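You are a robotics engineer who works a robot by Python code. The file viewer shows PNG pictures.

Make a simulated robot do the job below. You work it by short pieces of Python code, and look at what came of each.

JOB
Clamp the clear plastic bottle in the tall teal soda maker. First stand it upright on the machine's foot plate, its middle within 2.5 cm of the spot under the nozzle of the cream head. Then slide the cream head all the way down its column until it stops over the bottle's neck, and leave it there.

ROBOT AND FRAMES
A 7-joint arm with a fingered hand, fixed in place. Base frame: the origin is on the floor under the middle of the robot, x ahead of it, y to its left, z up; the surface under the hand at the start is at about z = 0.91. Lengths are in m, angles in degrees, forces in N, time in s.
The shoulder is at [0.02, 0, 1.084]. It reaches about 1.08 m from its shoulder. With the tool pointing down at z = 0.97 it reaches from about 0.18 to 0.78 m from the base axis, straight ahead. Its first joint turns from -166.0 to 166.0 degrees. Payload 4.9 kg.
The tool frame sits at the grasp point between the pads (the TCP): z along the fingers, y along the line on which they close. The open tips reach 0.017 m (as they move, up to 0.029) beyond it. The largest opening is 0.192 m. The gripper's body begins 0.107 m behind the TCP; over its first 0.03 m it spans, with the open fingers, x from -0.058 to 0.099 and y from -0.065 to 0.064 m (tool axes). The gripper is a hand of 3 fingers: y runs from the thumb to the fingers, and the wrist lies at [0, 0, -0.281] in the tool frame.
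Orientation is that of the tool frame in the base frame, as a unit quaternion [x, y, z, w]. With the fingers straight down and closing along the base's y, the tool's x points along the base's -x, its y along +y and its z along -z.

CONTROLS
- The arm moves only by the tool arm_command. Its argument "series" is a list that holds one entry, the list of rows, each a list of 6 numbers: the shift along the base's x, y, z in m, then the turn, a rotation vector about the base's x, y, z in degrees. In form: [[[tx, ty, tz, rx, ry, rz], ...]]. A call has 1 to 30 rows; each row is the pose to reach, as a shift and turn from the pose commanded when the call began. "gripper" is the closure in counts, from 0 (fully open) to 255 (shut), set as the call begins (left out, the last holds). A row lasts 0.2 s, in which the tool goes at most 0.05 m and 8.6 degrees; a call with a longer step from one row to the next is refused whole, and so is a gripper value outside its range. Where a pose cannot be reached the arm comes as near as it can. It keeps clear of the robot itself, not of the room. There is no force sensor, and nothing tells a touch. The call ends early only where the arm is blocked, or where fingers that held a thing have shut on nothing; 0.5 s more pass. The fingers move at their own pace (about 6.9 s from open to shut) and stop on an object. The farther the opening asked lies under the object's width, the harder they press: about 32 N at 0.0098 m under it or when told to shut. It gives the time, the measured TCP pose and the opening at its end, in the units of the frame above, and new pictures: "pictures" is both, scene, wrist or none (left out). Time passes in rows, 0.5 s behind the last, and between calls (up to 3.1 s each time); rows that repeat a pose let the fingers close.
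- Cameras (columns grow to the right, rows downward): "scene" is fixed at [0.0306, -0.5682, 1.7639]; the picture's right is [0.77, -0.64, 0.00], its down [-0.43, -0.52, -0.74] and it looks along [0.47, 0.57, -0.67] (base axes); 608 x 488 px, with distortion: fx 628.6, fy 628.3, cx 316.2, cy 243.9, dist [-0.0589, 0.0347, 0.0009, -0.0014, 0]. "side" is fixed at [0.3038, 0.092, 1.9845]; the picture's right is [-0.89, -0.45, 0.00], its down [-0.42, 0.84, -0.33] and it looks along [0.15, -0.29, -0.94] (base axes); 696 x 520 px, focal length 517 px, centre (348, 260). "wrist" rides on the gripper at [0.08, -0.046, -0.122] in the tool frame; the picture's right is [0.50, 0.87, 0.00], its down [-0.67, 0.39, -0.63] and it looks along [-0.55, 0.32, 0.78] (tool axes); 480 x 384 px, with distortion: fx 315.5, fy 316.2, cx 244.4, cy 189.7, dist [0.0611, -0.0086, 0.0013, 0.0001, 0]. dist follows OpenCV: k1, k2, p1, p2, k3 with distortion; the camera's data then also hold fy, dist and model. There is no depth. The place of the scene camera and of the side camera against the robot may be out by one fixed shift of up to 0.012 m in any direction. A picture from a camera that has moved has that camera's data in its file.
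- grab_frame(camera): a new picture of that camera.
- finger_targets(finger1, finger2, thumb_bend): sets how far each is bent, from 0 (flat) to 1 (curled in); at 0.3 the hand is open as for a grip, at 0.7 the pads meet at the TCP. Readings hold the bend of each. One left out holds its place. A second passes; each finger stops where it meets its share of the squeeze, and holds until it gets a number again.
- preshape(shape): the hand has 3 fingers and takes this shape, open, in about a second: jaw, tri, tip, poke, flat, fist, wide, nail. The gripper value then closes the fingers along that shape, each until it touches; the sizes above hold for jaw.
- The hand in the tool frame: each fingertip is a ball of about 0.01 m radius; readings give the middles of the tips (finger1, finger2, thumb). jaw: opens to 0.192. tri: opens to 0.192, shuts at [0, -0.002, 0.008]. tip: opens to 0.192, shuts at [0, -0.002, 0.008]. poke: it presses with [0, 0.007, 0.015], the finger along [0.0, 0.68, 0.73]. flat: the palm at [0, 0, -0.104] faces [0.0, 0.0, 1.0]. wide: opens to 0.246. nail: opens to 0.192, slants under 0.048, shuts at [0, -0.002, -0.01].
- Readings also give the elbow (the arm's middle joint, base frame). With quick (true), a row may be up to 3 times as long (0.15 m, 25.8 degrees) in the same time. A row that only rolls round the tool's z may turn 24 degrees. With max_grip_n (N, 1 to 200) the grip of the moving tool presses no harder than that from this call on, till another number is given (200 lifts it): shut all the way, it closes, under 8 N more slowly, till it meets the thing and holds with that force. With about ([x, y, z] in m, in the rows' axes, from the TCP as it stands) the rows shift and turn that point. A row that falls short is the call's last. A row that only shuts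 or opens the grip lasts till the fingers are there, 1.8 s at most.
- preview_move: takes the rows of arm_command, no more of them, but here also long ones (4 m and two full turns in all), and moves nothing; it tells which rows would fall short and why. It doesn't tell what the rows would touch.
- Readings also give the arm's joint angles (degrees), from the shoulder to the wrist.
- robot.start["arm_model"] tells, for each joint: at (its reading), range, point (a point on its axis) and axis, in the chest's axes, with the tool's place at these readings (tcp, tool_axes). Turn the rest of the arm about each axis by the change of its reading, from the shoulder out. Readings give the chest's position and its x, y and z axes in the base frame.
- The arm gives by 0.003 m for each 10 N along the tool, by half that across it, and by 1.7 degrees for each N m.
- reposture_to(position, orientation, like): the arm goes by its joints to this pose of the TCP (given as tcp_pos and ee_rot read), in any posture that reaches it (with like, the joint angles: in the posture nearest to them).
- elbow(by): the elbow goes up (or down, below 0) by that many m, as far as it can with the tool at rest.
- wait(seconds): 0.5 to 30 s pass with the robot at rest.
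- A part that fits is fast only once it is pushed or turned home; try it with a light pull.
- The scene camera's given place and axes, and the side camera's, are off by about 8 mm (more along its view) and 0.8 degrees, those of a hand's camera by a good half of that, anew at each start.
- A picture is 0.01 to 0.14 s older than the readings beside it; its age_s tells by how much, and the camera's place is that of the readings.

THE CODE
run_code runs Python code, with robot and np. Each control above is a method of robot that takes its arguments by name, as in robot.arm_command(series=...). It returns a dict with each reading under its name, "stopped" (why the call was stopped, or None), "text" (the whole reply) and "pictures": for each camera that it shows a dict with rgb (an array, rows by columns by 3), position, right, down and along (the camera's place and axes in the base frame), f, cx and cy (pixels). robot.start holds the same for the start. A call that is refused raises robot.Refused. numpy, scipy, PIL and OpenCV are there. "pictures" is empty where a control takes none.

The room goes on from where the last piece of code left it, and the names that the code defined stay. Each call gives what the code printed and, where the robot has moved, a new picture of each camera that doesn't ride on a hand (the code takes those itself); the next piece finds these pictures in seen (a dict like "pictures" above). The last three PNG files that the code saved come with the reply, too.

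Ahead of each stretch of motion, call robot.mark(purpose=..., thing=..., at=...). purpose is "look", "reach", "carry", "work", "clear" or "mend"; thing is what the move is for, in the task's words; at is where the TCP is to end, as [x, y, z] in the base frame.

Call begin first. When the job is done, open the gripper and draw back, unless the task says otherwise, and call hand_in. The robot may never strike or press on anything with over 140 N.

Request:
begin()

```text
The code runs in /workdir/runs/start0.
clock: 0.0
tcp_pos: [0.3338, -0.1811, 1.3695]
ee_rot: [0.001, 1.0, 0.0, 0.0]
opening: 0.1919
shape: jaw
bend: [0.3, 0.3, 0.3]
fingertips: [[0.0909, 0.0525, 0.0081], [-0.0912, 0.0533, 0.0082], [0.0007, -0.1062, 0.0079]]
joint angles: [19.2, -6.5, -4.3, 77.6, 0.0, 113.2, -109.2]
elbow: [0.0048, 0.0054, 1.4499]
chest position: [-0.0006, -0.0002, 1.0842]
chest axes: [[1.0, 0.0, 0.0], [0.0, 1.0, 0.0], [0.0, 0.0, 1.0]]
at 0 s; pictures: scene, side
```

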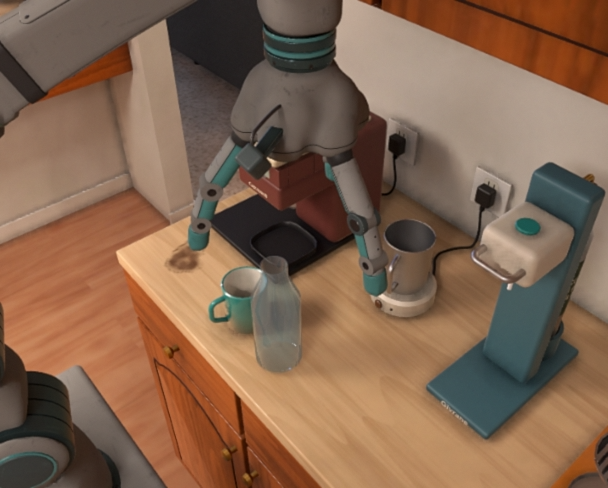

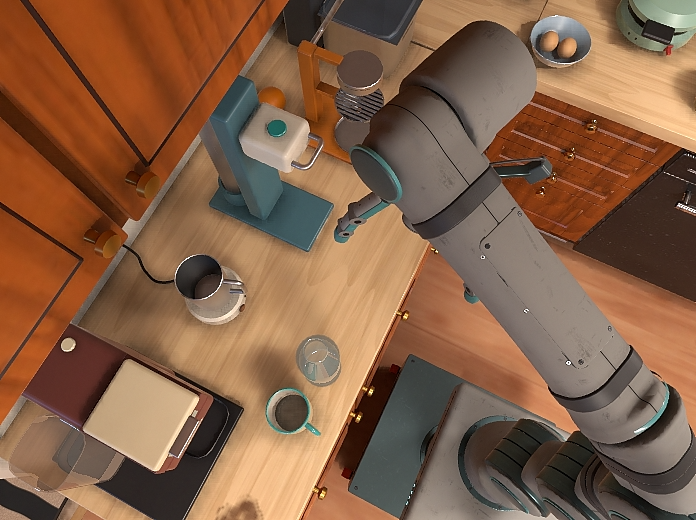

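```python
from PIL import Image
import cv2, json
st=robot.start
print(st.keys())
print(st['arm_model'])
for k,p in st['pictures'].items():
    print(k,{a:b for a,b in p.items() if a!='rgb'})
w=robot.grab_frame(camera='wrist')
print(w['text'])
pw=w['pictures']['wrist']; print({a:b for a,b in pw.items() if a!='rgb'})
def sv(p,name,box=None,s=2):
    im=Image.fromarray(np.asarray(p['rgb']).astype(np.uint8))
    if box: im=im.crop(box)
    im=im.resize((int(im.width*s),int(im.height*s)),Image.BICUBIC); im.save(name)
P0=st['pictures']
sv(pw,'w.png',s=2)
sv(P0['scene'],'sc.png',(408,140,608,450),4)
sv(P0['side'],'si.png',(180,60,380,270),5)
```

```text
dict_keys(['stopped', 'text', 'clock', 'tcp_pos', 'ee_rot', 'opening', 'shape', 'bend', 'fingertips', 'joint angles', 'elbow', 'chest position', 'chest axes', 'pictures', 'arm_model'])
{'at': [19.2, -6.53, -4.33, 77.65, 0.0, 113.21, -109.2], 'range': [[-164.0, 164.0], [-84.0, 118.0], [-26.0, 95.0], [2.0, 147.0], [-164.0, 164.0], [-115.0, 115.0], [-172.0, 172.0]], 'point': [[0.02, 0.0, -0.1732], [0.02, 0.0, 0.0002], [0.0005, 0.0067, 0.1799], [0.0051, 0.0051, 0.365], [0.1074, -0.0305, 0.4546], [0.3335, -0.1815, 0.5675], [0.3335, -0.1815, 0.4975]], 'axis': [[0.0, 0.0, -1.0], [0.3289, 0.9444, 0.0], [0.3289, 0.9444, 0.0], [0.3289, 0.9444, 0.0], [0.8679, -0.3022, 0.3942], [0.3289, 0.9444, 0.0], [0.0002, 0.0, -1.0]], 'slides': [False, False, False, False, False, False, False], 'tcp': [0.3336, -0.1815, 0.2863], 'tool_axes': [[-1.0, -0.0001, -0.0002], [-0.0001, 1.0, 0.0], [0.0002, 0.0, -1.0]]}
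scene {'position': array([ 0.0306, -0.5682,  1.7639]), 'right': array([ 0.7715, -0.6362,  0.    ]), 'down': array([-0.4256, -0.5162, -0.7432]), 'along': array([ 0.4728,  0.5734, -0.669 ]), 'f': 628.6, 'cx': 316.2, 'cy': 243.9, 'fy': 628.3, 'dist': array([-0.0589,  0.0347,  0.0009, -0.0014,  0.    ]), 'model': 'radial', 'age_s': 0.088}
wrist {'position': array([ 0.2537, -0.2285,  1.4922]), 'right': array([-0.5016,  0.8652,  0.0009]), 'down': array([0.6707, 0.3882, 0.6319]), 'along': array([ 0.5464,  0.3175, -0.775 ]), 'f': 315.5, 'cx': 244.4, 'cy': 189.7, 'fy': 316.2, 'dist': array([ 0.0611, -0.0086,  0.0013,  0.0001,  0.    ]), 'model': 'radial', 'age_s': 0.042}
side {'position': array([0.3038, 0.092 , 1.9845]), 'right': array([-0.8941, -0.4478,  0.    ]), 'down': array([-0.4227,  0.8441, -0.3299]), 'along': array([ 0.1477, -0.2949, -0.944 ]), 'f': 517.4, 'cx': 348.0, 'cy': 260.0, 'age_s': 0.069}
taken
{'position': array([ 0.2537, -0.2285,  1.4922]), 'right': array([-0.5016,  0.8652,  0.0009]), 'down': array([0.6707, 0.3882, 0.6319]), 'along': array([ 0.5464,  0.3175, -0.775 ]), 'f': 315.5, 'cx': 244.4, 'cy': 189.7, 'fy': 316.2, 'dist': array([ 0.0611, -0.0086,  0.0013,  0.0001,  0.    ]), 'model': 'radial', 'age_s': 0.042}
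at 0 s; pictures: w.png, sc.png, si.png
```

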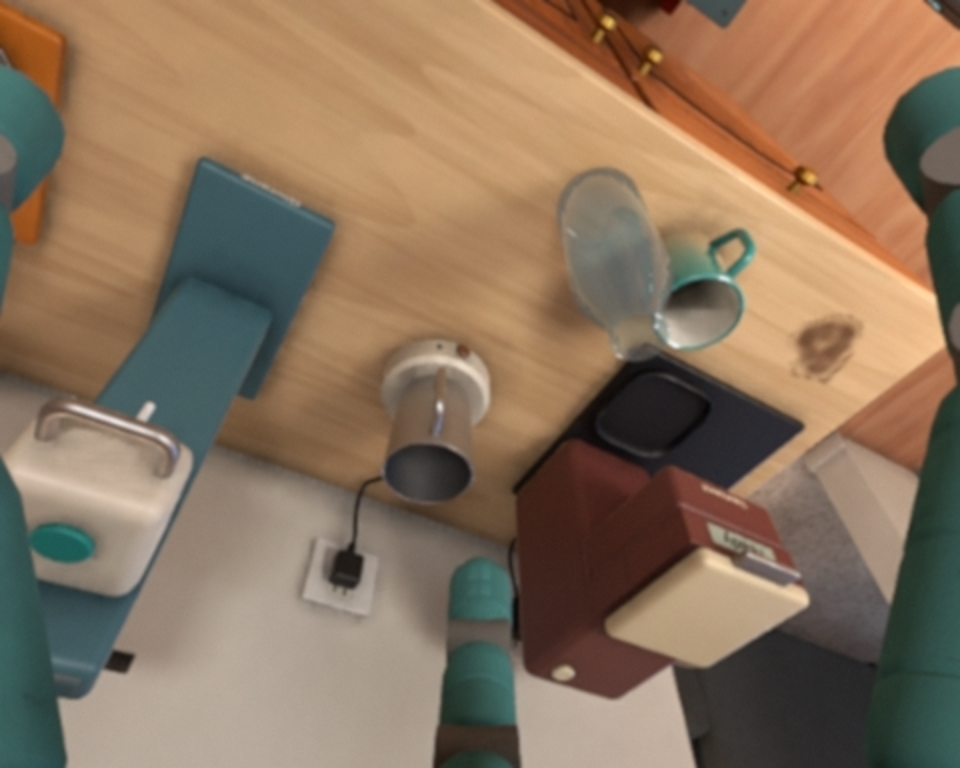

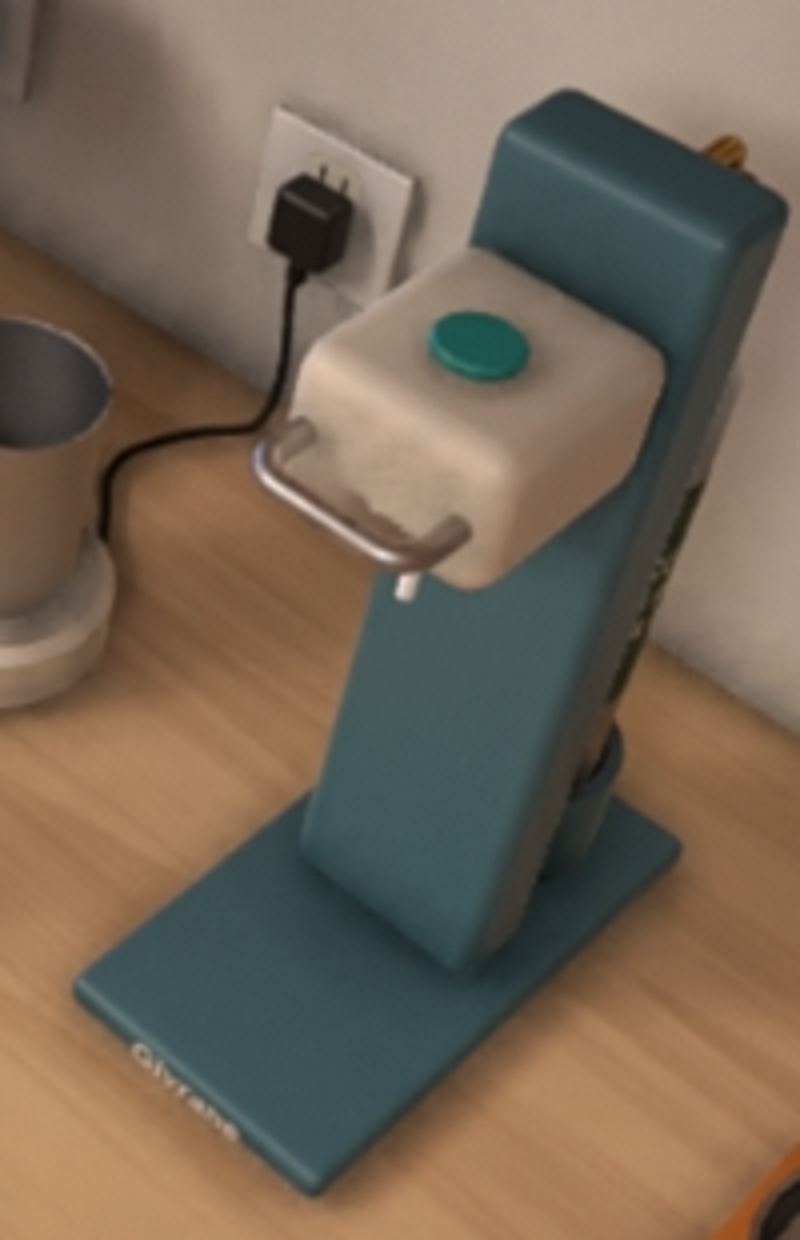

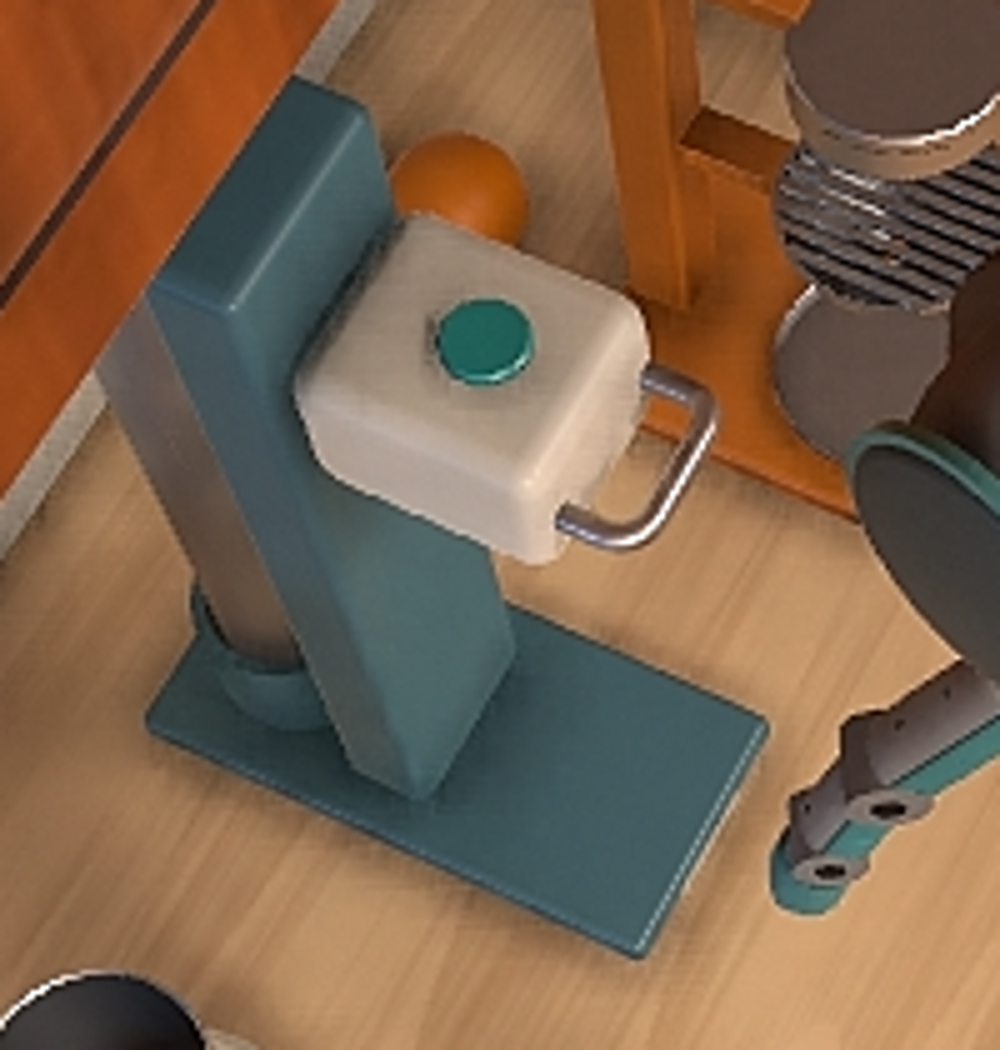

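```python
sv(P0['scene'],'sc.png',(200,240,340,390),7)
sv(P0['side'],'si.png',(250,320,360,450),8)
sv(pw,'w.png',(0,60,190,360),4)
```

```text
at 0 s; pictures: sc.png, si.png, w.png
```

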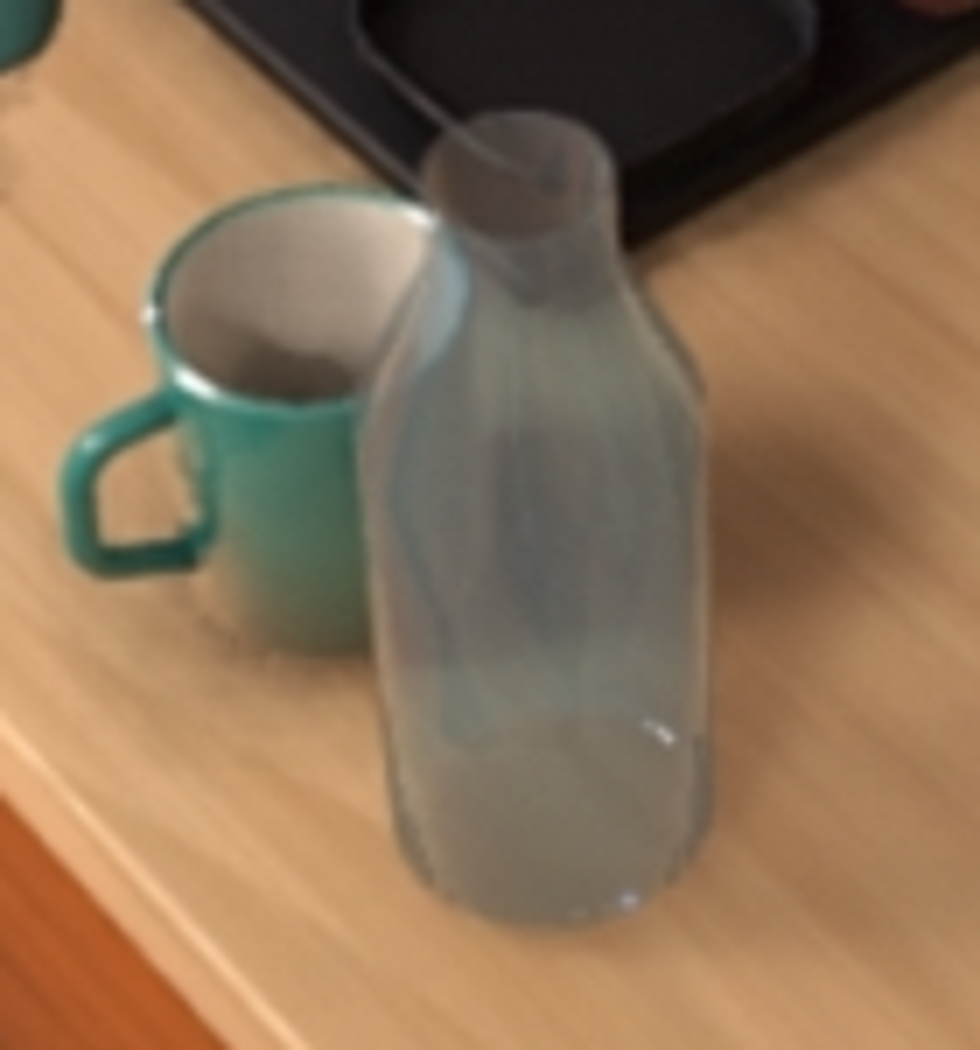

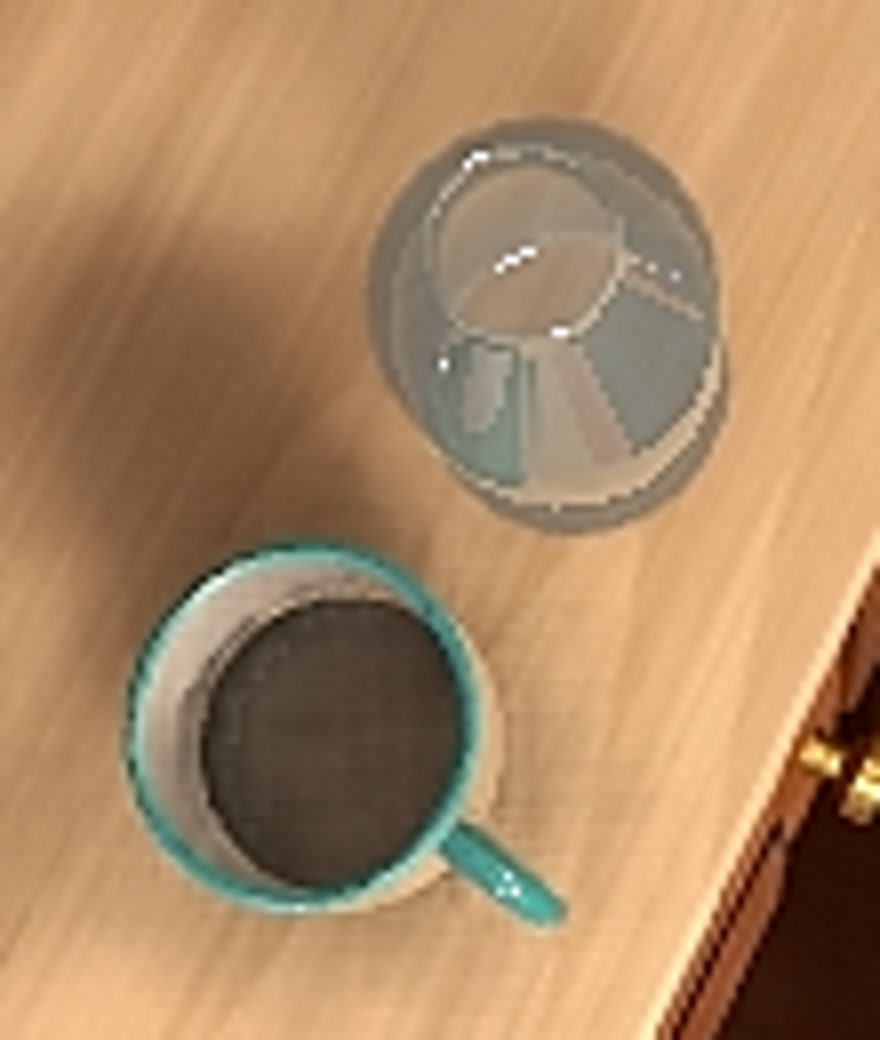

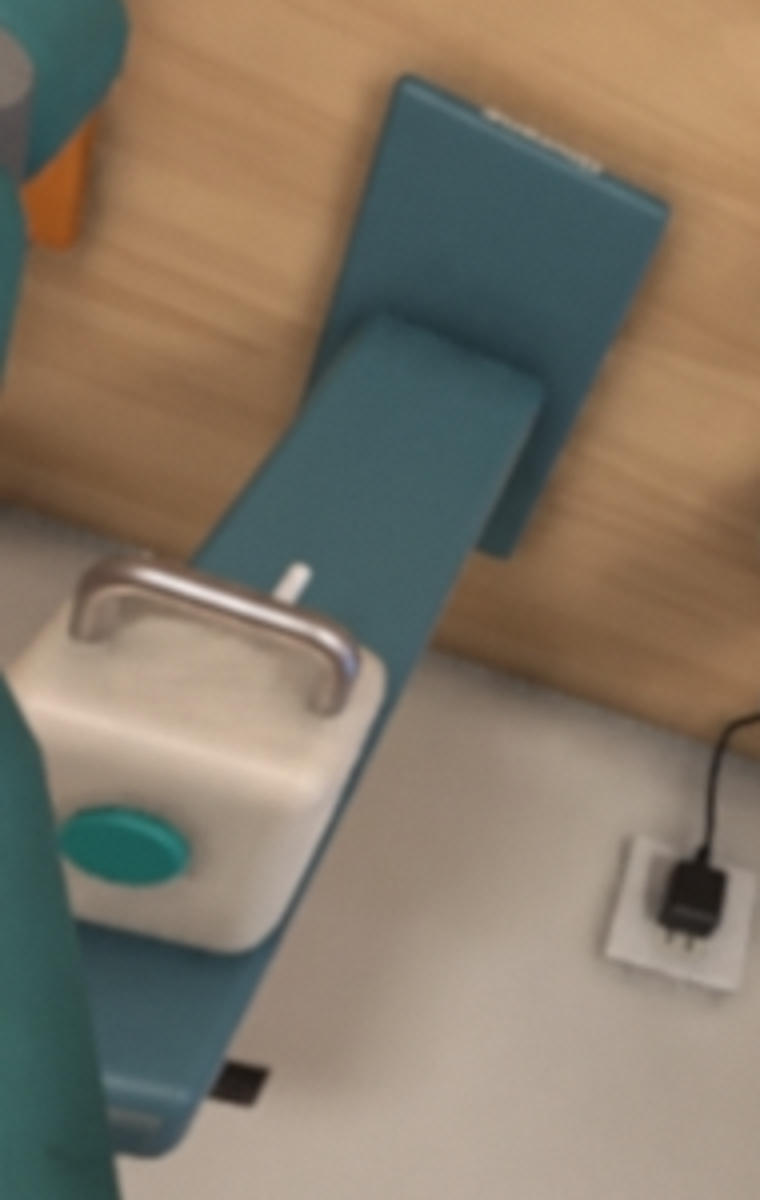

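```python
from scipy.spatial.transform import Rotation as R
from scipy.optimize import least_squares
def cam(p):
    Rm=np.array([p['right'],p['down'],p['along']],float)
    u,_,vt=np.linalg.svd(Rm); Rm=u@vt
    return dict(R=Rm,t=np.array(p['position'],float),K=np.array([[p['f'],0,p['cx']],[0,p.get('fy',p['f']),p['cy']],[0,0,1.]]),d=np.array(p.get('dist',np.zeros(5)),float))
def proj(c,X):
    X=np.atleast_2d(np.array(X,float)); Y=(X-c['t'])@c['R'].T
    return cv2.projectPoints(Y.reshape(-1,1,3),np.zeros(3),np.zeros(3),c['K'],c['d'])[0].reshape(-1,2)
def ray(c,uv):
    n=cv2.undistortPoints(np.array(uv,float).reshape(1,1,2),c['K'],c['d']).ravel()
    v=c['R'].T@np.array([n[0],n[1],1]); return v/np.linalg.norm(v)
def onz(c,uv,z):
    v=ray(c,uv); return c['t']+v*(z-c['t'][2])/v[2]
def tri(obs):
    A=np.zeros((3,3));b=np.zeros(3)
    for c,uv in obs:
        v=ray(c,uv);M=np.eye(3)-np.outer(v,v);A+=M;b+=M@c['t']
    X=np.linalg.solve(A,b)
    return X,[np.round(proj(c,X)[0]-uv,1) for c,uv in obs]
C={'sc':cam(P0['scene']),'si':cam(P0['side']),'w':cam(pw)}
def cr(x0,y0,s): return lambda X,Y:np.array([x0+X/s-.5,y0+Y/s-.5])
a=cr(408,140,4);b=cr(180,60,5);c_=cr(0,60,4);a2=cr(200,240,7);b2=cr(250,320,8);c2=cr(0,0,2)
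F={'plFL':dict(sc=a(76,987),si=b(640,953),w=c_(667,212)),
'plFR':dict(sc=a(314,1183),si=b(767,722),w=c_(404,80)),
'plBL':dict(si=b(147,718),w=c_(508,556)),
'btn':dict(sc=a(480,342),si=b(486,340),w=c_(123,850)),
'noz':dict(sc=a(404,597),w=c_(301,568)),
'hL':dict(sc=a(305,432),si=b(560,517),w=c_(330,708)),
'hR':dict(sc=a(458,530),si=b(645,377),w=c_(88,635)),
'colL':dict(sc=a(508,133),si=b(232,310)),
'colR':dict(sc=a(722,245),si=b(360,108)),
'mouth':dict(sc=a2(518,176),si=b2(528,247),w=c2(637,340)),
'base':dict(sc=a2(553,815),si=b2(575,383),w=c2(600,205)),
'mug':dict(sc=a2(310,297),si=b2(303,725),w=c2(700,312)),
'jug':dict(sc=np.array([409.5,235]),si=np.array([198.5,276]),w=c2(428,472)),
}
np.set_printoptions(precision=4,suppress=True)
for k,o in F.items():
    print(k,*tri([(C[n],uv) for n,uv in o.items()]))
Rt=R.from_quat(st['ee_rot'])
tips=Rt.apply(st['fingertips'])+st['tcp_pos']
for n in C: print(n,proj(C[n],tips))
sv(pw,'w.png',(260,70,400,200),7)
sv(P0['scene'],'sc.png',(160,180,460,330),4)
sv(P0['side'],'si.png',(320,180,500,320),6)
```

```text
plFL [ 0.559  -0.2211  0.9171] [array([ 4.7, -3.6]), array([0.5, 0.8]), array([ 2.1, -3.4])]
plFR [ 0.558  -0.3433  0.9228] [array([ 4.6, -3. ]), array([0.8, 0.9]), array([ 2. , -2.5])]
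plBL [ 0.8114 -0.2213  0.9272] [array([-0.1, -0.9]), array([ 0.9, -0.3])]
btn [ 0.6143 -0.2807  1.2719] [array([ 5.2, -6.3]), array([2.2, 0.9]), array([ 5.4, -5.9])]
noz [ 0.6022 -0.2833  1.168 ] [array([ 2.5, -5.4]), array([ 1.6, -5.9])]
hL [ 0.5761 -0.251   1.2364] [array([ 5.2, -6.6]), array([1.6, 0.7]), array([ 4.2, -6.6])]
hR [ 0.5757 -0.3105  1.2377] [array([ 5.5, -6.6]), array([1.8, 0.3]), array([ 6. , -6.5])]
colL [ 0.6784 -0.2385  1.2933] [array([ 4.6, -2.6]), array([2., 4.])]
colR [ 0.6779 -0.3187  1.2968] [array([ 5.8, -3.3]), array([2.1, 4.7])]
mouth [ 0.4168 -0.0098  1.1237] [array([ 4. , -5.1]), array([-0.9,  0.1]), array([ 2.8, -7.3])]
base [ 0.4161 -0.0085  0.9033] [array([ 3.6, -3.5]), array([-0.2,  1.4]), array([ 0.8, -4.3])]
mug [0.4259 0.0965 0.9972] [array([ 3.9, -4.1]), array([-0. ,  1.4]), array([ 1.3, -4.8])]
jug [ 0.6829 -0.0438  1.0566] [array([ 5. , -4.2]), array([1.4, 0.6]), array([ 2.9, -3.4])]
sc [[199.1955 225.4909]
 [337.7247 158.9452]
 [375.9282 271.6575]]
si [[470.9277 296.2884]
 [340.3273 235.7979]
 [453.6871 166.6996]]
w [[480.3667  58.712 ]
 [245.6341 289.6826]
 [  8.5764  53.8299]]
at 0 s; pictures: w.png, sc.png, si.png
```

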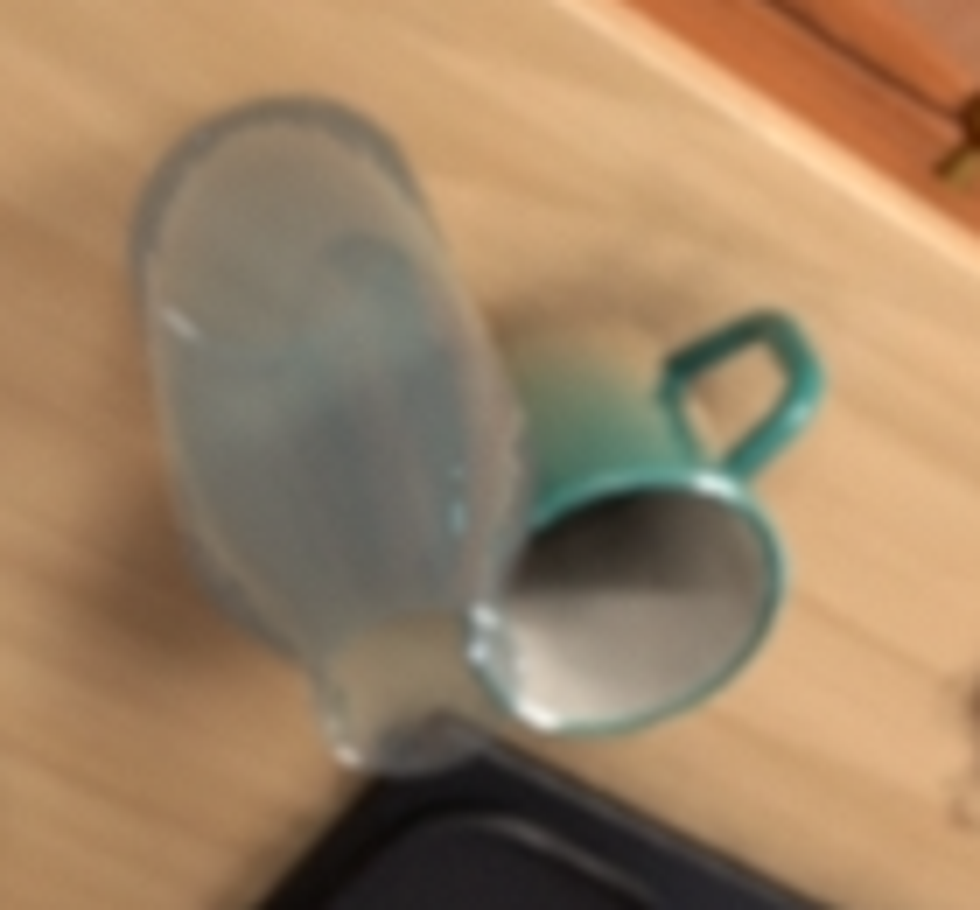

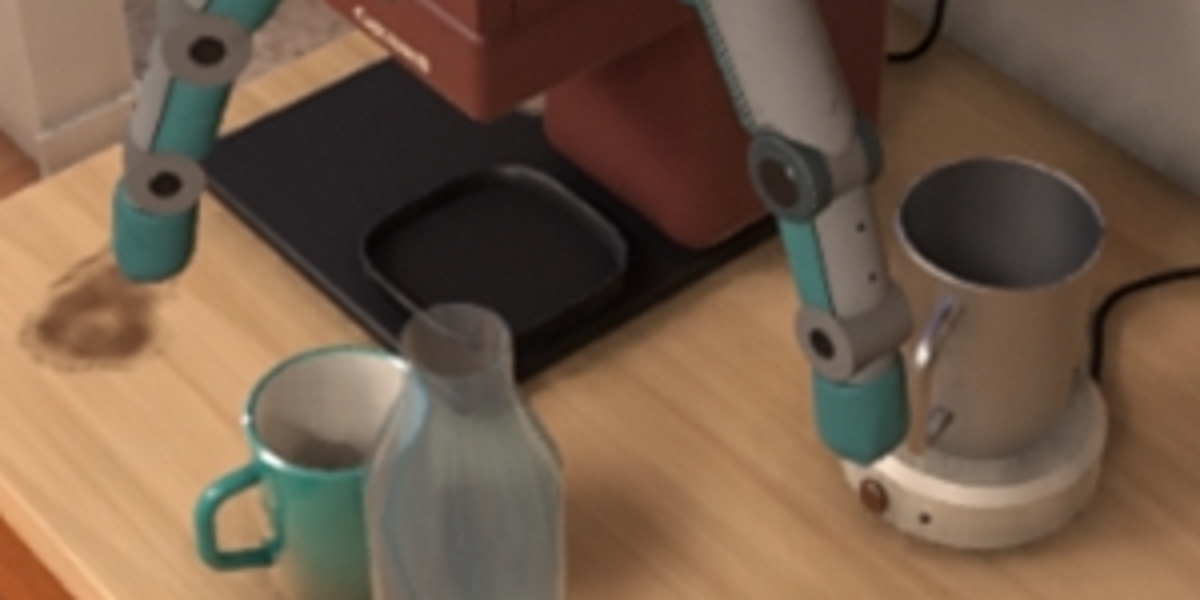

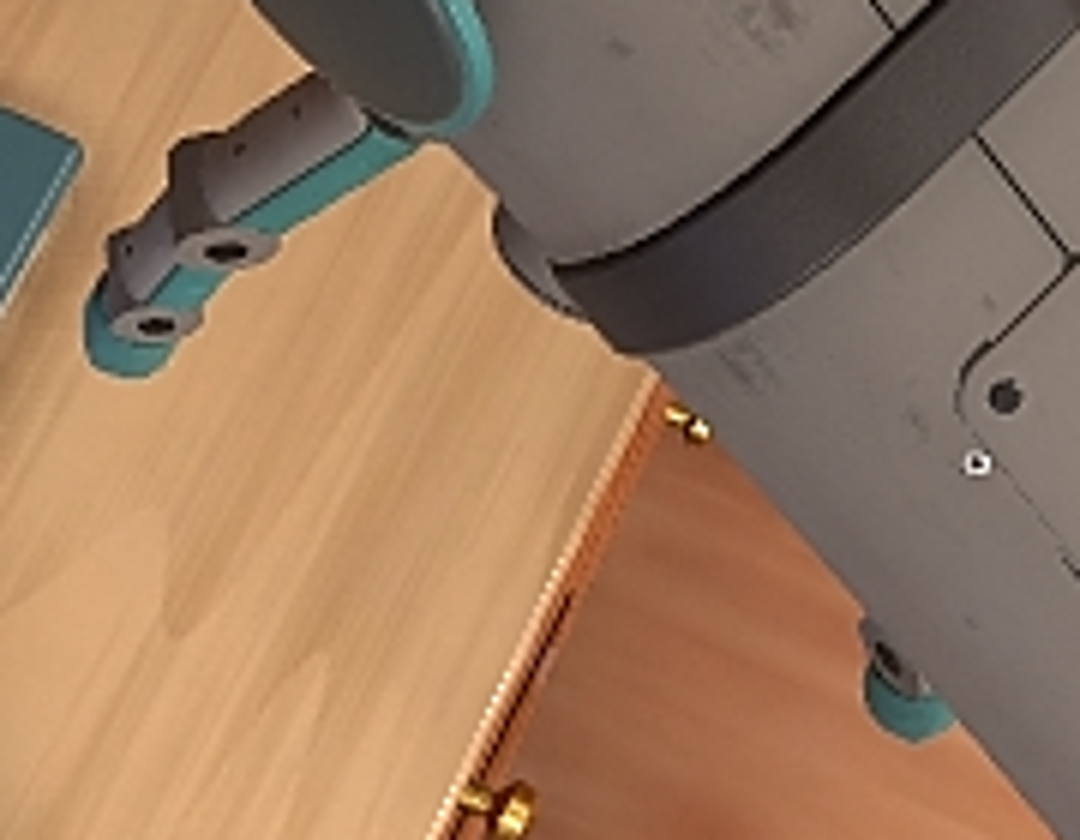

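```python
def adj(c,p):
    d=dict(c); d['R']=R.from_rotvec(p[:3]).as_matrix()@c['R']; d['t']=c['t']+c['R'].T@p[3:6]; return d
c3=cr(260,70,7)
F['mouth']['w']=c3(420,692); F['base']['w']=c3(280,235); F['mug']['w']=c3(628,605)
# views: name -> (camera kind, nominal cam)
V={'sc':('sc',C['sc']),'si':('si',C['si']),'w':('w',C['w'])}
known=[('sc',tips[0],(198,240.0),2),('sc',tips[2],(374.5,284.5),2),('si',tips[1],(341.2,235.3),1.5),('si',tips[0],(471.2,296.2),1.5),('w',tips[1],(239.5,293.5),3)]
def BA(verbose=True):
    keys=list(F); X0=np.array([tri([(V[n][1],uv) for n,uv in F[k].items()])[0] for k in keys])
    idx={'sc':0,'si':1,'w':2}
    def cams(x): return {n:adj(c,x[idx[kd]*6:idx[kd]*6+6]) for n,(kd,c) in V.items()}
    def res(x):
        cs=cams(x); X=dict(zip(keys,x[18:].reshape(-1,3))); r=[]
        for k in keys:
            for n,uv in F[k].items(): r+=list((proj(cs[n],X[k])[0]-uv)/(0.7 if k not in('base',) else 1.5))
        for n,P,uv,s in known: r+=list((proj(cs[n],P)[0]-uv)/s)
        for i,(sr,stt) in enumerate([(.6,.008),(.6,.008),(.35,.003)]):
            r+=list(x[i*6:i*6+3]/np.radians(sr))+list(x[i*6+3:i*6+6]/stt)
        r+=[(X['plFL'][2]-X['plFR'][2])/.001,(X['plFL'][2]-X['plBL'][2])/.002,(X['hL'][2]-X['hR'][2])/.001,(X['colL'][2]-X['colR'][2])/.001]
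        r+=list((X['mouth']-X['base'])[:2]/.001)
        r+=[(X['base'][2]-.912)/.005]
        return np.array(r)
    s=least_squares(res,np.r_[np.zeros(18),X0.ravel()],x_scale=.01)
    X=dict(zip(keys,s.x[18:].reshape(-1,3))); cs=cams(s.x)
    if verbose:
        print(s.cost); 
        for i in range(3): print(np.degrees(s.x[i*6:i*6+3]),s.x[i*6+3:i*6+6])
        for k in keys: print(k,X[k],{n:np.round(proj(cs[n],X[k])[0]-uv,1).tolist() for n,uv in F[k].items()})
        for n,P,uv,_ in known: print(n,proj(cs[n],P)[0]-uv)
    return X,cs,s.x[:18].reshape(3,6)
X,CS,OFF=BA()
# sizes
def rad(c,u1,u2,P):
    v1,v2=ray(c,u1),ray(c,u2); return np.linalg.norm(P-c['t'])*np.sin(np.arccos(v1@v2)/2)
print('mouth r',rad(CS['sc'],a2(422,176),a2(614,176),X['mouth']))
print('body r',rad(CS['sc'],a2(390,800),a2(714,790),X['base']))
print('mug r',rad(CS['si'],b2(122,725),b2(484,725),X['mug']))
for nm,uv,z in [('bar mid',b(680,470),X['hL'][2]),('barL',b(630,535),X['hL'][2]),('barR',b(705,405),X['hL'][2]),('colbaseL',b(425,797),X['plFL'][2]),('colbaseR',b(515,650),X['plFL'][2]),('mughandle',b2(560,915),.99),('edge',b2(880,540),.91),('edge',b2(650,1035),.91),('orange stand',b(860,520),.92),('orange stand',b(640,425),.92)]:
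    print(nm,onz(CS['si'],uv,z))
```

```text
11.340011625424923
[-0.158  -0.528  -0.3683] [-0.0037 -0.0115 -0.0084]
[ 0.3279  0.0285 -0.0122] [-0.0008 -0.0038  0.0001]
[ 0.0228 -0.2956  0.2085] [ 0.0032 -0.0031  0.0012]
plFL [ 0.5589 -0.2177  0.9235] {'sc': [-0.0, -0.4], 'si': [0.2, -0.1], 'w': [-0.1, -0.2]}
plFR [ 0.5602 -0.3398  0.9237] {'sc': [-0.1, 0.4], 'si': [-0.2, 0.3], 'w': [-0.2, 0.3]}
plBL [ 0.8109 -0.2169  0.9235] {'si': [0.0, 0.2], 'w': [-0.2, 0.1]}
btn [ 0.6179 -0.2783  1.2734] {'sc': [-0.2, 0.5], 'si': [-0.1, -0.1], 'w': [-0.0, 0.4]}
noz [ 0.6162 -0.2788  1.1607] {'sc': [-0.1, 0.2], 'w': [-0.0, 0.2]}
hL [ 0.5784 -0.248   1.2392] {'sc': [-0.1, -0.6], 'si': [-0.0, 0.0], 'w': [-0.3, -0.4]}
hR [ 0.5788 -0.3081  1.2395] {'sc': [0.3, -0.4], 'si': [0.1, -0.7], 'w': [0.6, -0.6]}
colL [ 0.6791 -0.2372  1.3045] {'sc': [-0.2, -0.2], 'si': [0.1, -0.4]}
colR [ 0.6801 -0.317   1.305 ] {'sc': [0.5, 0.0], 'si': [0.0, 0.8]}
mouth [ 0.4159 -0.0079  1.1322] {'sc': [-0.3, -0.1], 'si': [-0.5, -0.2], 'w': [0.1, -0.2]}
base [ 0.416  -0.0076  0.9149] {'sc': [0.2, -0.1], 'si': [0.0, -0.1], 'w': [-0.9, -1.1]}
mug [0.4257 0.0968 1.0083] {'sc': [0.3, 0.0], 'si': [0.2, 0.2], 'w': [0.1, 0.1]}
jug [ 0.6842 -0.041   1.0612] {'sc': [0.1, 0.5], 'si': [0.1, -0.0], 'w': [0.2, 0.6]}
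sc [ 0.4067 -0.3421]
sc [-1.0302  0.5065]
si [-0.0257  0.4908]
si [0.5919 0.1779]
w [-0.3387  0.934 ]
mouth r 0.020328393765545943
body r 0.03973025472782367
mug r 0.04080283286667726
bar mid [ 0.5516 -0.281   1.2392]
barL [ 0.5549 -0.2525  1.2392]
barR [ 0.5556 -0.3064  1.2392]
colbaseL [ 0.6798 -0.2397  0.9235]
colbaseR [ 0.6792 -0.3214  0.9235]
mughandle [0.3559 0.1071 0.99  ]
edge [ 0.3291 -0.0076  0.91  ]
edge [0.3274 0.1233 0.91  ]
orange stand [ 0.5693 -0.4534  0.92  ]
orange stand [ 0.6847 -0.4522  0.92  ]
at 0 s; pictures: none, as the robot has not moved
```

```python
am=st['arm_model']; chest=np.array([0,0,1.084])
q0=np.array(am['at']); rng=np.array(am['range']); PT=np.array(am['point']); AX=np.array(am['axis']); AX/=np.linalg.norm(AX,axis=1)[:,None]
def fk(q,full=False):
    Rm=np.eye(3); t=np.zeros(3); pts=[]
    for i in range(7):
        pts.append(Rm@PT[i]+t+chest)
        Ri=R.from_rotvec(AX[i]*np.radians(q[i]-q0[i])).as_matrix()
        t=t+Rm@(PT[i]-Ri@PT[i]); Rm=Rm@Ri
    p=Rm@np.array(am['tcp'])+t+chest; Ro=Rm@np.array(am['tool_axes']).T
    return (p,Ro,np.array(pts)) if full else (p,Ro)
def ik(p,Ro,qi):
    def r(q):
        a,b=fk(q); return np.r_[(a-p)*1000,np.degrees(R.from_matrix(b@Ro.T).as_rotvec())*5,(q-qi)*.01]
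    s=least_squares(r,np.clip(qi,rng[:,0]+.1,rng[:,1]-.1),bounds=(rng[:,0],rng[:,1])); return s.x,np.linalg.norm(s.fun[:6])
def ori(yaw,pitch,roll=0):
    y,p=np.radians([yaw,pitch]); z=np.array([np.cos(y)*np.cos(p),np.sin(y)*np.cos(p),-np.sin(p)]); x=np.array([np.cos(y)*np.sin(p),np.sin(y)*np.sin(p),np.cos(p)])
    return np.c_[x,np.cross(z,x),z]@R.from_euler('z',roll,degrees=True).as_matrix()
np.set_printoptions(precision=3,suppress=True,linewidth=160)
for nm,p,yaws in [('pick',np.array([.416,-.02,1.0]),[45,60,75,90]),('place',np.array([.6,-.295,1.015]),[0,20,35])]:
  for yaw in yaws:
    for pitch in [0,12]:
        for seed in ([40,0,50,110,90,-80,0],[40,0,50,110,-90,80,0]):
            q,e=ik(p,ori(yaw,pitch),np.array(seed,float)); print(nm,yaw,pitch,q.round(0),round(e,1),fk(q,1)[2][5])
def draw(p,c,polys,name,box,s):
    im=Image.fromarray(np.asarray(p['rgb']).astype(np.uint8)).crop(box); im=np.array(im.resize((int(im.width*s),int(im.height*s)),Image.BICUBIC))
    for P in polys:
        uv=(proj(c,P)+.5-np.array(box[:2]))*s
        if len(uv)==1: cv2.circle(im,tuple(int(v) for v in uv[0]),4,(255,0,0),1,cv2.LINE_AA)
        else: cv2.polylines(im,[np.round(uv).astype(np.int32)],False,(255,0,0),1,cv2.LINE_AA)
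    Image.fromarray(im).save(name)
def circ(x,y,z,r):
    t=np.linspace(0,2*np.pi,60); return np.c_[x+r*np.cos(t),y+r*np.sin(t),np.full(60,z)]
def bott(x,y,z): return [circ(x,y,z+h,r) for h,r in[(0.002,.039),(.145,.039),(.195,.02),(.22,.02)]]
draw(P0['scene'],CS['sc'],bott(.416,-.008,.912),'sc.png',(200,240,340,390),7)
draw(pw,CS['w'],bott(.416,-.008,.912),'w.png',(260,70,400,200),7)
draw(P0['side'],CS['si'],bott(.416,-.008,.912),'si.png',(250,320,360,450),8)
```

```text
pick 45 0 [ 49.  -4.  37. 138. -94. -91. 100.] 0.0 [ 0.217 -0.219  1.   ]
pick 45 0 [ 47. -15.  55. 109.  88.  91. -58.] 0.0 [ 0.217 -0.219  1.   ]
pick 45 12 [ 48. -11.  28. 144. -97. -80. 109.] 0.0 [ 0.222 -0.214  1.059]
pick 45 12 [ 45. -26.  53. 112.  82.  81. -48.] 0.0 [ 0.222 -0.214  1.059]
pick 60 0 [  49.    1.   40.  124. -109.  -95.  105.] 0.0 [ 0.275 -0.264  1.   ]
pick 60 0 [ 44.  -3.  50.  99.  79.  98. -56.] 0.0 [ 0.275 -0.264  1.   ]
pick 60 12 [ 42.  -8.  42. 105.  73.  89. -50.] 0.0 [ 0.278 -0.258  1.059]
pick 60 12 [ 42. -13.  48. 102.  73.  89. -48.] 0.0 [ 0.278 -0.258  1.059]
pick 75 0 [164.  -5.  82. 147. 152. -56. 111.] 254.6 [ 0.149 -0.026  0.958]
pick 75 0 [ 39.   8.  44.  90.  71. 105. -54.] 0.0 [ 0.343 -0.292  1.   ]
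pick 75 12 [164.  10.  76. 147. 144. -39. 112.] 261.6 [ 0.151 -0.02   0.981]
pick 75 12 [ 38.  -1.  43.  92.  65.  97. -49.] 0.0 [ 0.345 -0.286  1.059]
pick 90 0 [  56.   43.  -12.  118.  164. -115.   84.] 405.0 [ 0.351 -0.366  1.004]
pick 90 0 [ 34.  18.  38.  82.  64. 112. -53.] 0.0 [ 0.416 -0.301  1.   ]
pick 90 12 [  46.   40.  -12.  108.  164. -115.   95.] 397.7 [ 0.446 -0.344  1.08 ]
pick 90 12 [ 33.  10.  38.  84.  58. 105. -50.] 0.0 [ 0.416 -0.295  1.059]
place 0 0 [ 37.   7.  36. 114. -40. -72. 105.] 0.0 [ 0.319 -0.295  1.015]
place 0 0 [  23.  -50.   95.   86. -164.   34. -104.] 177.8 [ 0.391 -0.085  1.069]
place 0 12 [ 47. -13.  58.  84. 110.  50. -42.] 0.0 [ 0.325 -0.295  1.074]
place 0 12 [  27.  -55.   95.   81. -164.    9. -114.] 159.8 [ 0.398 -0.116  1.138]
place 20 0 [ 53.  11.  48.  73. 102.  77. -44.] 0.0 [ 0.336 -0.391  1.015]
place 20 0 [  22.  -56.   95.   85. -164.   19. -110.] 265.5 [ 0.394 -0.078  1.117]
place 20 12 [ 51.   7.  42.  78.  92.  67. -35.] 0.0 [ 0.342 -0.389  1.074]
place 20 12 [  51.    7.   95.    2. -114.  -76. -172.] 136.8 [ 0.438 -0.465  1.18 ]
place 35 0 [ 53.  26.  37.  64.  91.  88. -37.] 0.0 [ 0.37  -0.456  1.015]
place 35 0 [  52.   11.   95.    2. -104.  -87. -172.] 162.3 [ 0.422 -0.486  1.144]
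place 35 12 [ 51.  21.  33.  68.  82.  80. -32.] 0.0 [ 0.375 -0.453  1.074]
place 35 12 [ 51.  19.  38.  65.  82.  80. -31.] 0.0 [ 0.375 -0.453  1.074]
at 0 s; pictures: sc.png, w.png, si.png
```

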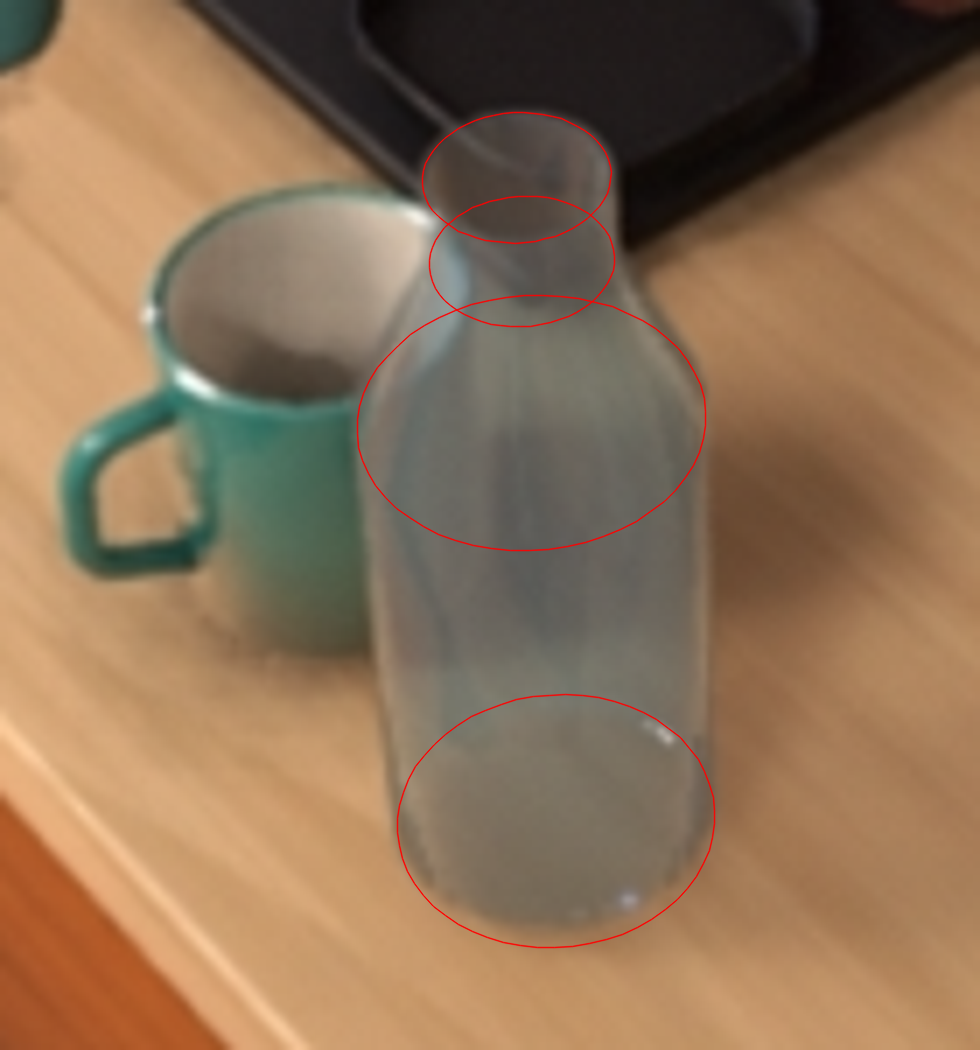

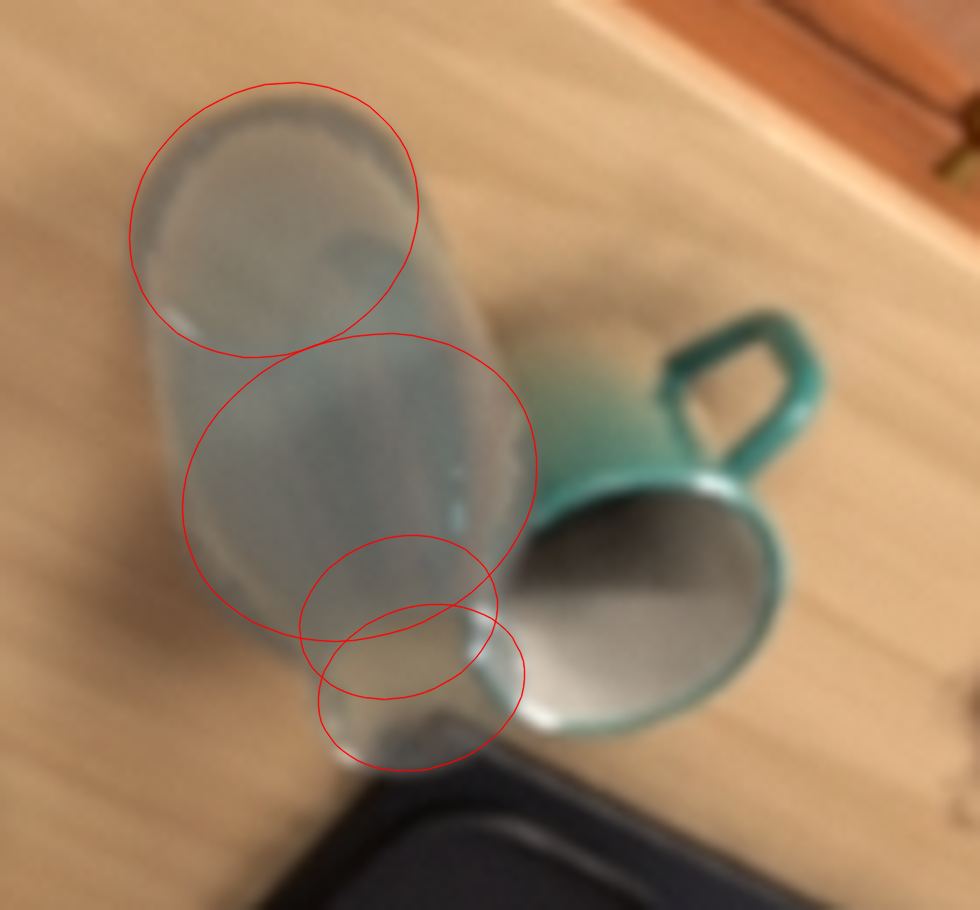

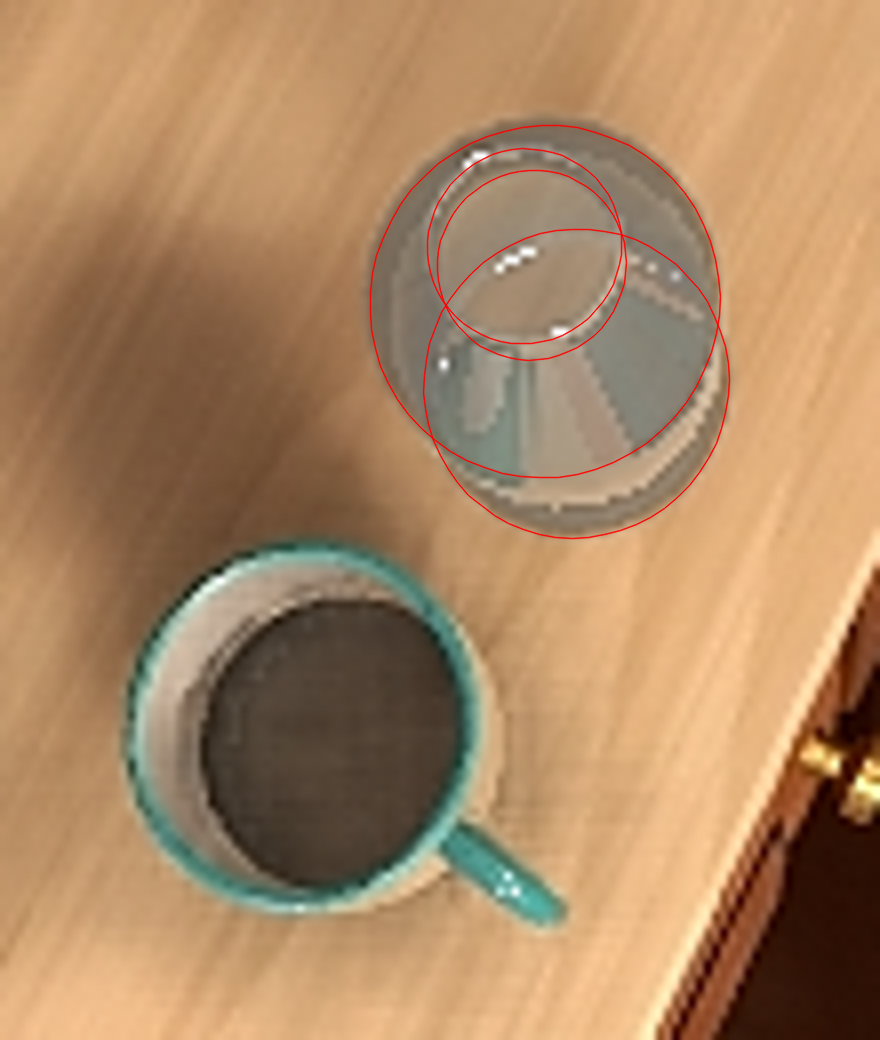

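```python
from scipy.spatial.transform import Slerp
pc=np.array([.3336,-.1815,1.370]); Rc=R.from_quat([0,1,0,0]).as_matrix()
def rows_of(poses): return [list(map(float,np.r_[p-pc,np.degrees(R.from_matrix(Ro@Rc.T).as_rotvec())])) for p,Ro in poses]
def steps(poses):
    ps=[(pc,Rc)]+poses
    return max(np.linalg.norm(a[0]-b[0]) for a,b in zip(ps,ps[1:])),max(np.degrees(R.from_matrix(a[1]@b[1].T).magnitude()) for a,b in zip(ps,ps[1:]))
def ease(n,k=.25):
    t=(np.arange(n)+.5)/n; v=np.minimum(1,np.minimum(t,1-t)/k); return np.cumsum(v)/v.sum()
def go(poses,**kw):
    global pc,Rc,last
    last=robot.arm_command(series=[rows_of(poses)],**kw); print(last['text'])
    if last['stopped']: print('STOPPED',last['stopped'])
    else: pc,Rc=poses[-1][0].copy(),poses[-1][1].copy()
    return last
B=np.array([.416,-.008,1.0])
Rg=ori(52,3); boff=np.array([0,-.0165,.012])
pg=B-Rg@boff
ppre=pg-Rg[:,2]*.10+np.array([0,0,.012]); print(pg,ppre)
qpre,e=ik(ppre,Rg,np.array([45,-15,50,107,80,90,-53.])); print(qpre,e)
poses=[]
for s in ease(27,.2):
    p,Ro=fk(q0+(qpre-q0)*s)
    p=pc+(ppre-pc)*np.array([s**1.6,s**1.6,s])
    poses.append((p,Ro))
poses[-1]=(ppre,Rg)
print(steps(poses)); q=q0
for p,Ro in poses[::2]:
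    q,e=ik(p,Ro,q); T=np.array([[.092,.053,.015],[-.092,.053,.015],[0,-.106,.015],[.1,-.058,-.12]])@Ro.T+p
    print(p,q.round(0),round(e,1),np.linalg.norm(T[:,:2]-B[:2],axis=1).min().round(3),T[:,2].min().round(3),fk(q,1)[2][5])
print(robot.preview_move(series=[rows_of(poses)])['text'])
```

```text
[ 0.422 -0.028  1.001] [ 0.36  -0.106  1.018]
[ 59.51   -8.949  49.549 100.101  71.184 101.04  -53.095] 0.0005753020911167154
(np.float64(0.017160727137343724), np.float64(7.35937410721271))
[ 0.334 -0.181  1.368] [  19.   -6.   -4.   78.    0.  113. -109.] 0.0 0.121 1.353 [ 0.334 -0.183  1.65 ]
[ 0.334 -0.181  1.356] [  21.   -6.   -4.   78.    3.  114. -107.] 0.0 0.124 1.336 [ 0.34  -0.197  1.637]
[ 0.334 -0.179  1.332] [  24.   -4.   -3.   79.    8.  115. -104.] 0.0 0.13 1.302 [ 0.351 -0.224  1.609]
[ 0.336 -0.176  1.3  ] [ 29.   3. -12.  87.  14. 115. -98.] 2.1 0.138 1.257 [ 0.359 -0.26   1.566]
[ 0.337 -0.171  1.267] [ 33.   5. -12.  90.  21. 115. -92.] 2.7 0.147 1.215 [ 0.362 -0.295  1.516]
[ 0.339 -0.165  1.235] [ 37.   7. -10.  93.  28. 115. -86.] 0.0 0.142 1.176 [ 0.36  -0.329  1.462]
[ 0.342 -0.159  1.202] [ 41.   8.  -8.  96.  34. 114. -81.] 0.0 0.123 1.14 [ 0.349 -0.356  1.402]
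[ 0.344 -0.151  1.17 ] [ 44.   9.  -6. 100.  41. 112. -75.] 0.0 0.105 1.109 [ 0.331 -0.376  1.338]
[ 0.347 -0.143  1.137] [ 48.  10.  -3. 105.  47. 109. -70.] 0.0 0.093 1.082 [ 0.306 -0.386  1.272]
[ 0.351 -0.134  1.104] [ 51.  11.   0. 110.  53. 106. -66.] 0.0 0.089 1.04 [ 0.277 -0.386  1.204]
[ 0.354 -0.124  1.072] [ 55.  12.   3. 115.  59. 103. -63.] 0.0 0.094 0.996 [ 0.243 -0.374  1.137]
[ 0.357 -0.114  1.042] [ 57.  14.   7. 119.  65. 100. -61.] 0.0 0.105 0.956 [ 0.212 -0.352  1.078]
[ 0.359 -0.108  1.024] [ 59.  16.   9. 121.  69.  99. -60.] 0.0 0.113 0.933 [ 0.193 -0.334  1.044]
[ 0.36  -0.106  1.018] [ 59.  16.  10. 122.  70.  98. -60.] 0.0 0.115 0.925 [ 0.187 -0.328  1.033]
would fall short: row 8 (row 8: joint 6 at its end (1 is at the shoulder); short by 0.014 m and 6.0 degrees; another posture of the arm reaches the last pose)
fingertips at the last pose, as now bent (base frame): [[0.41, -0.129, 1.108], [0.404, -0.136, 0.927], [0.282, -0.035, 1.017]]
at 0 s; pictures: scene, side
```

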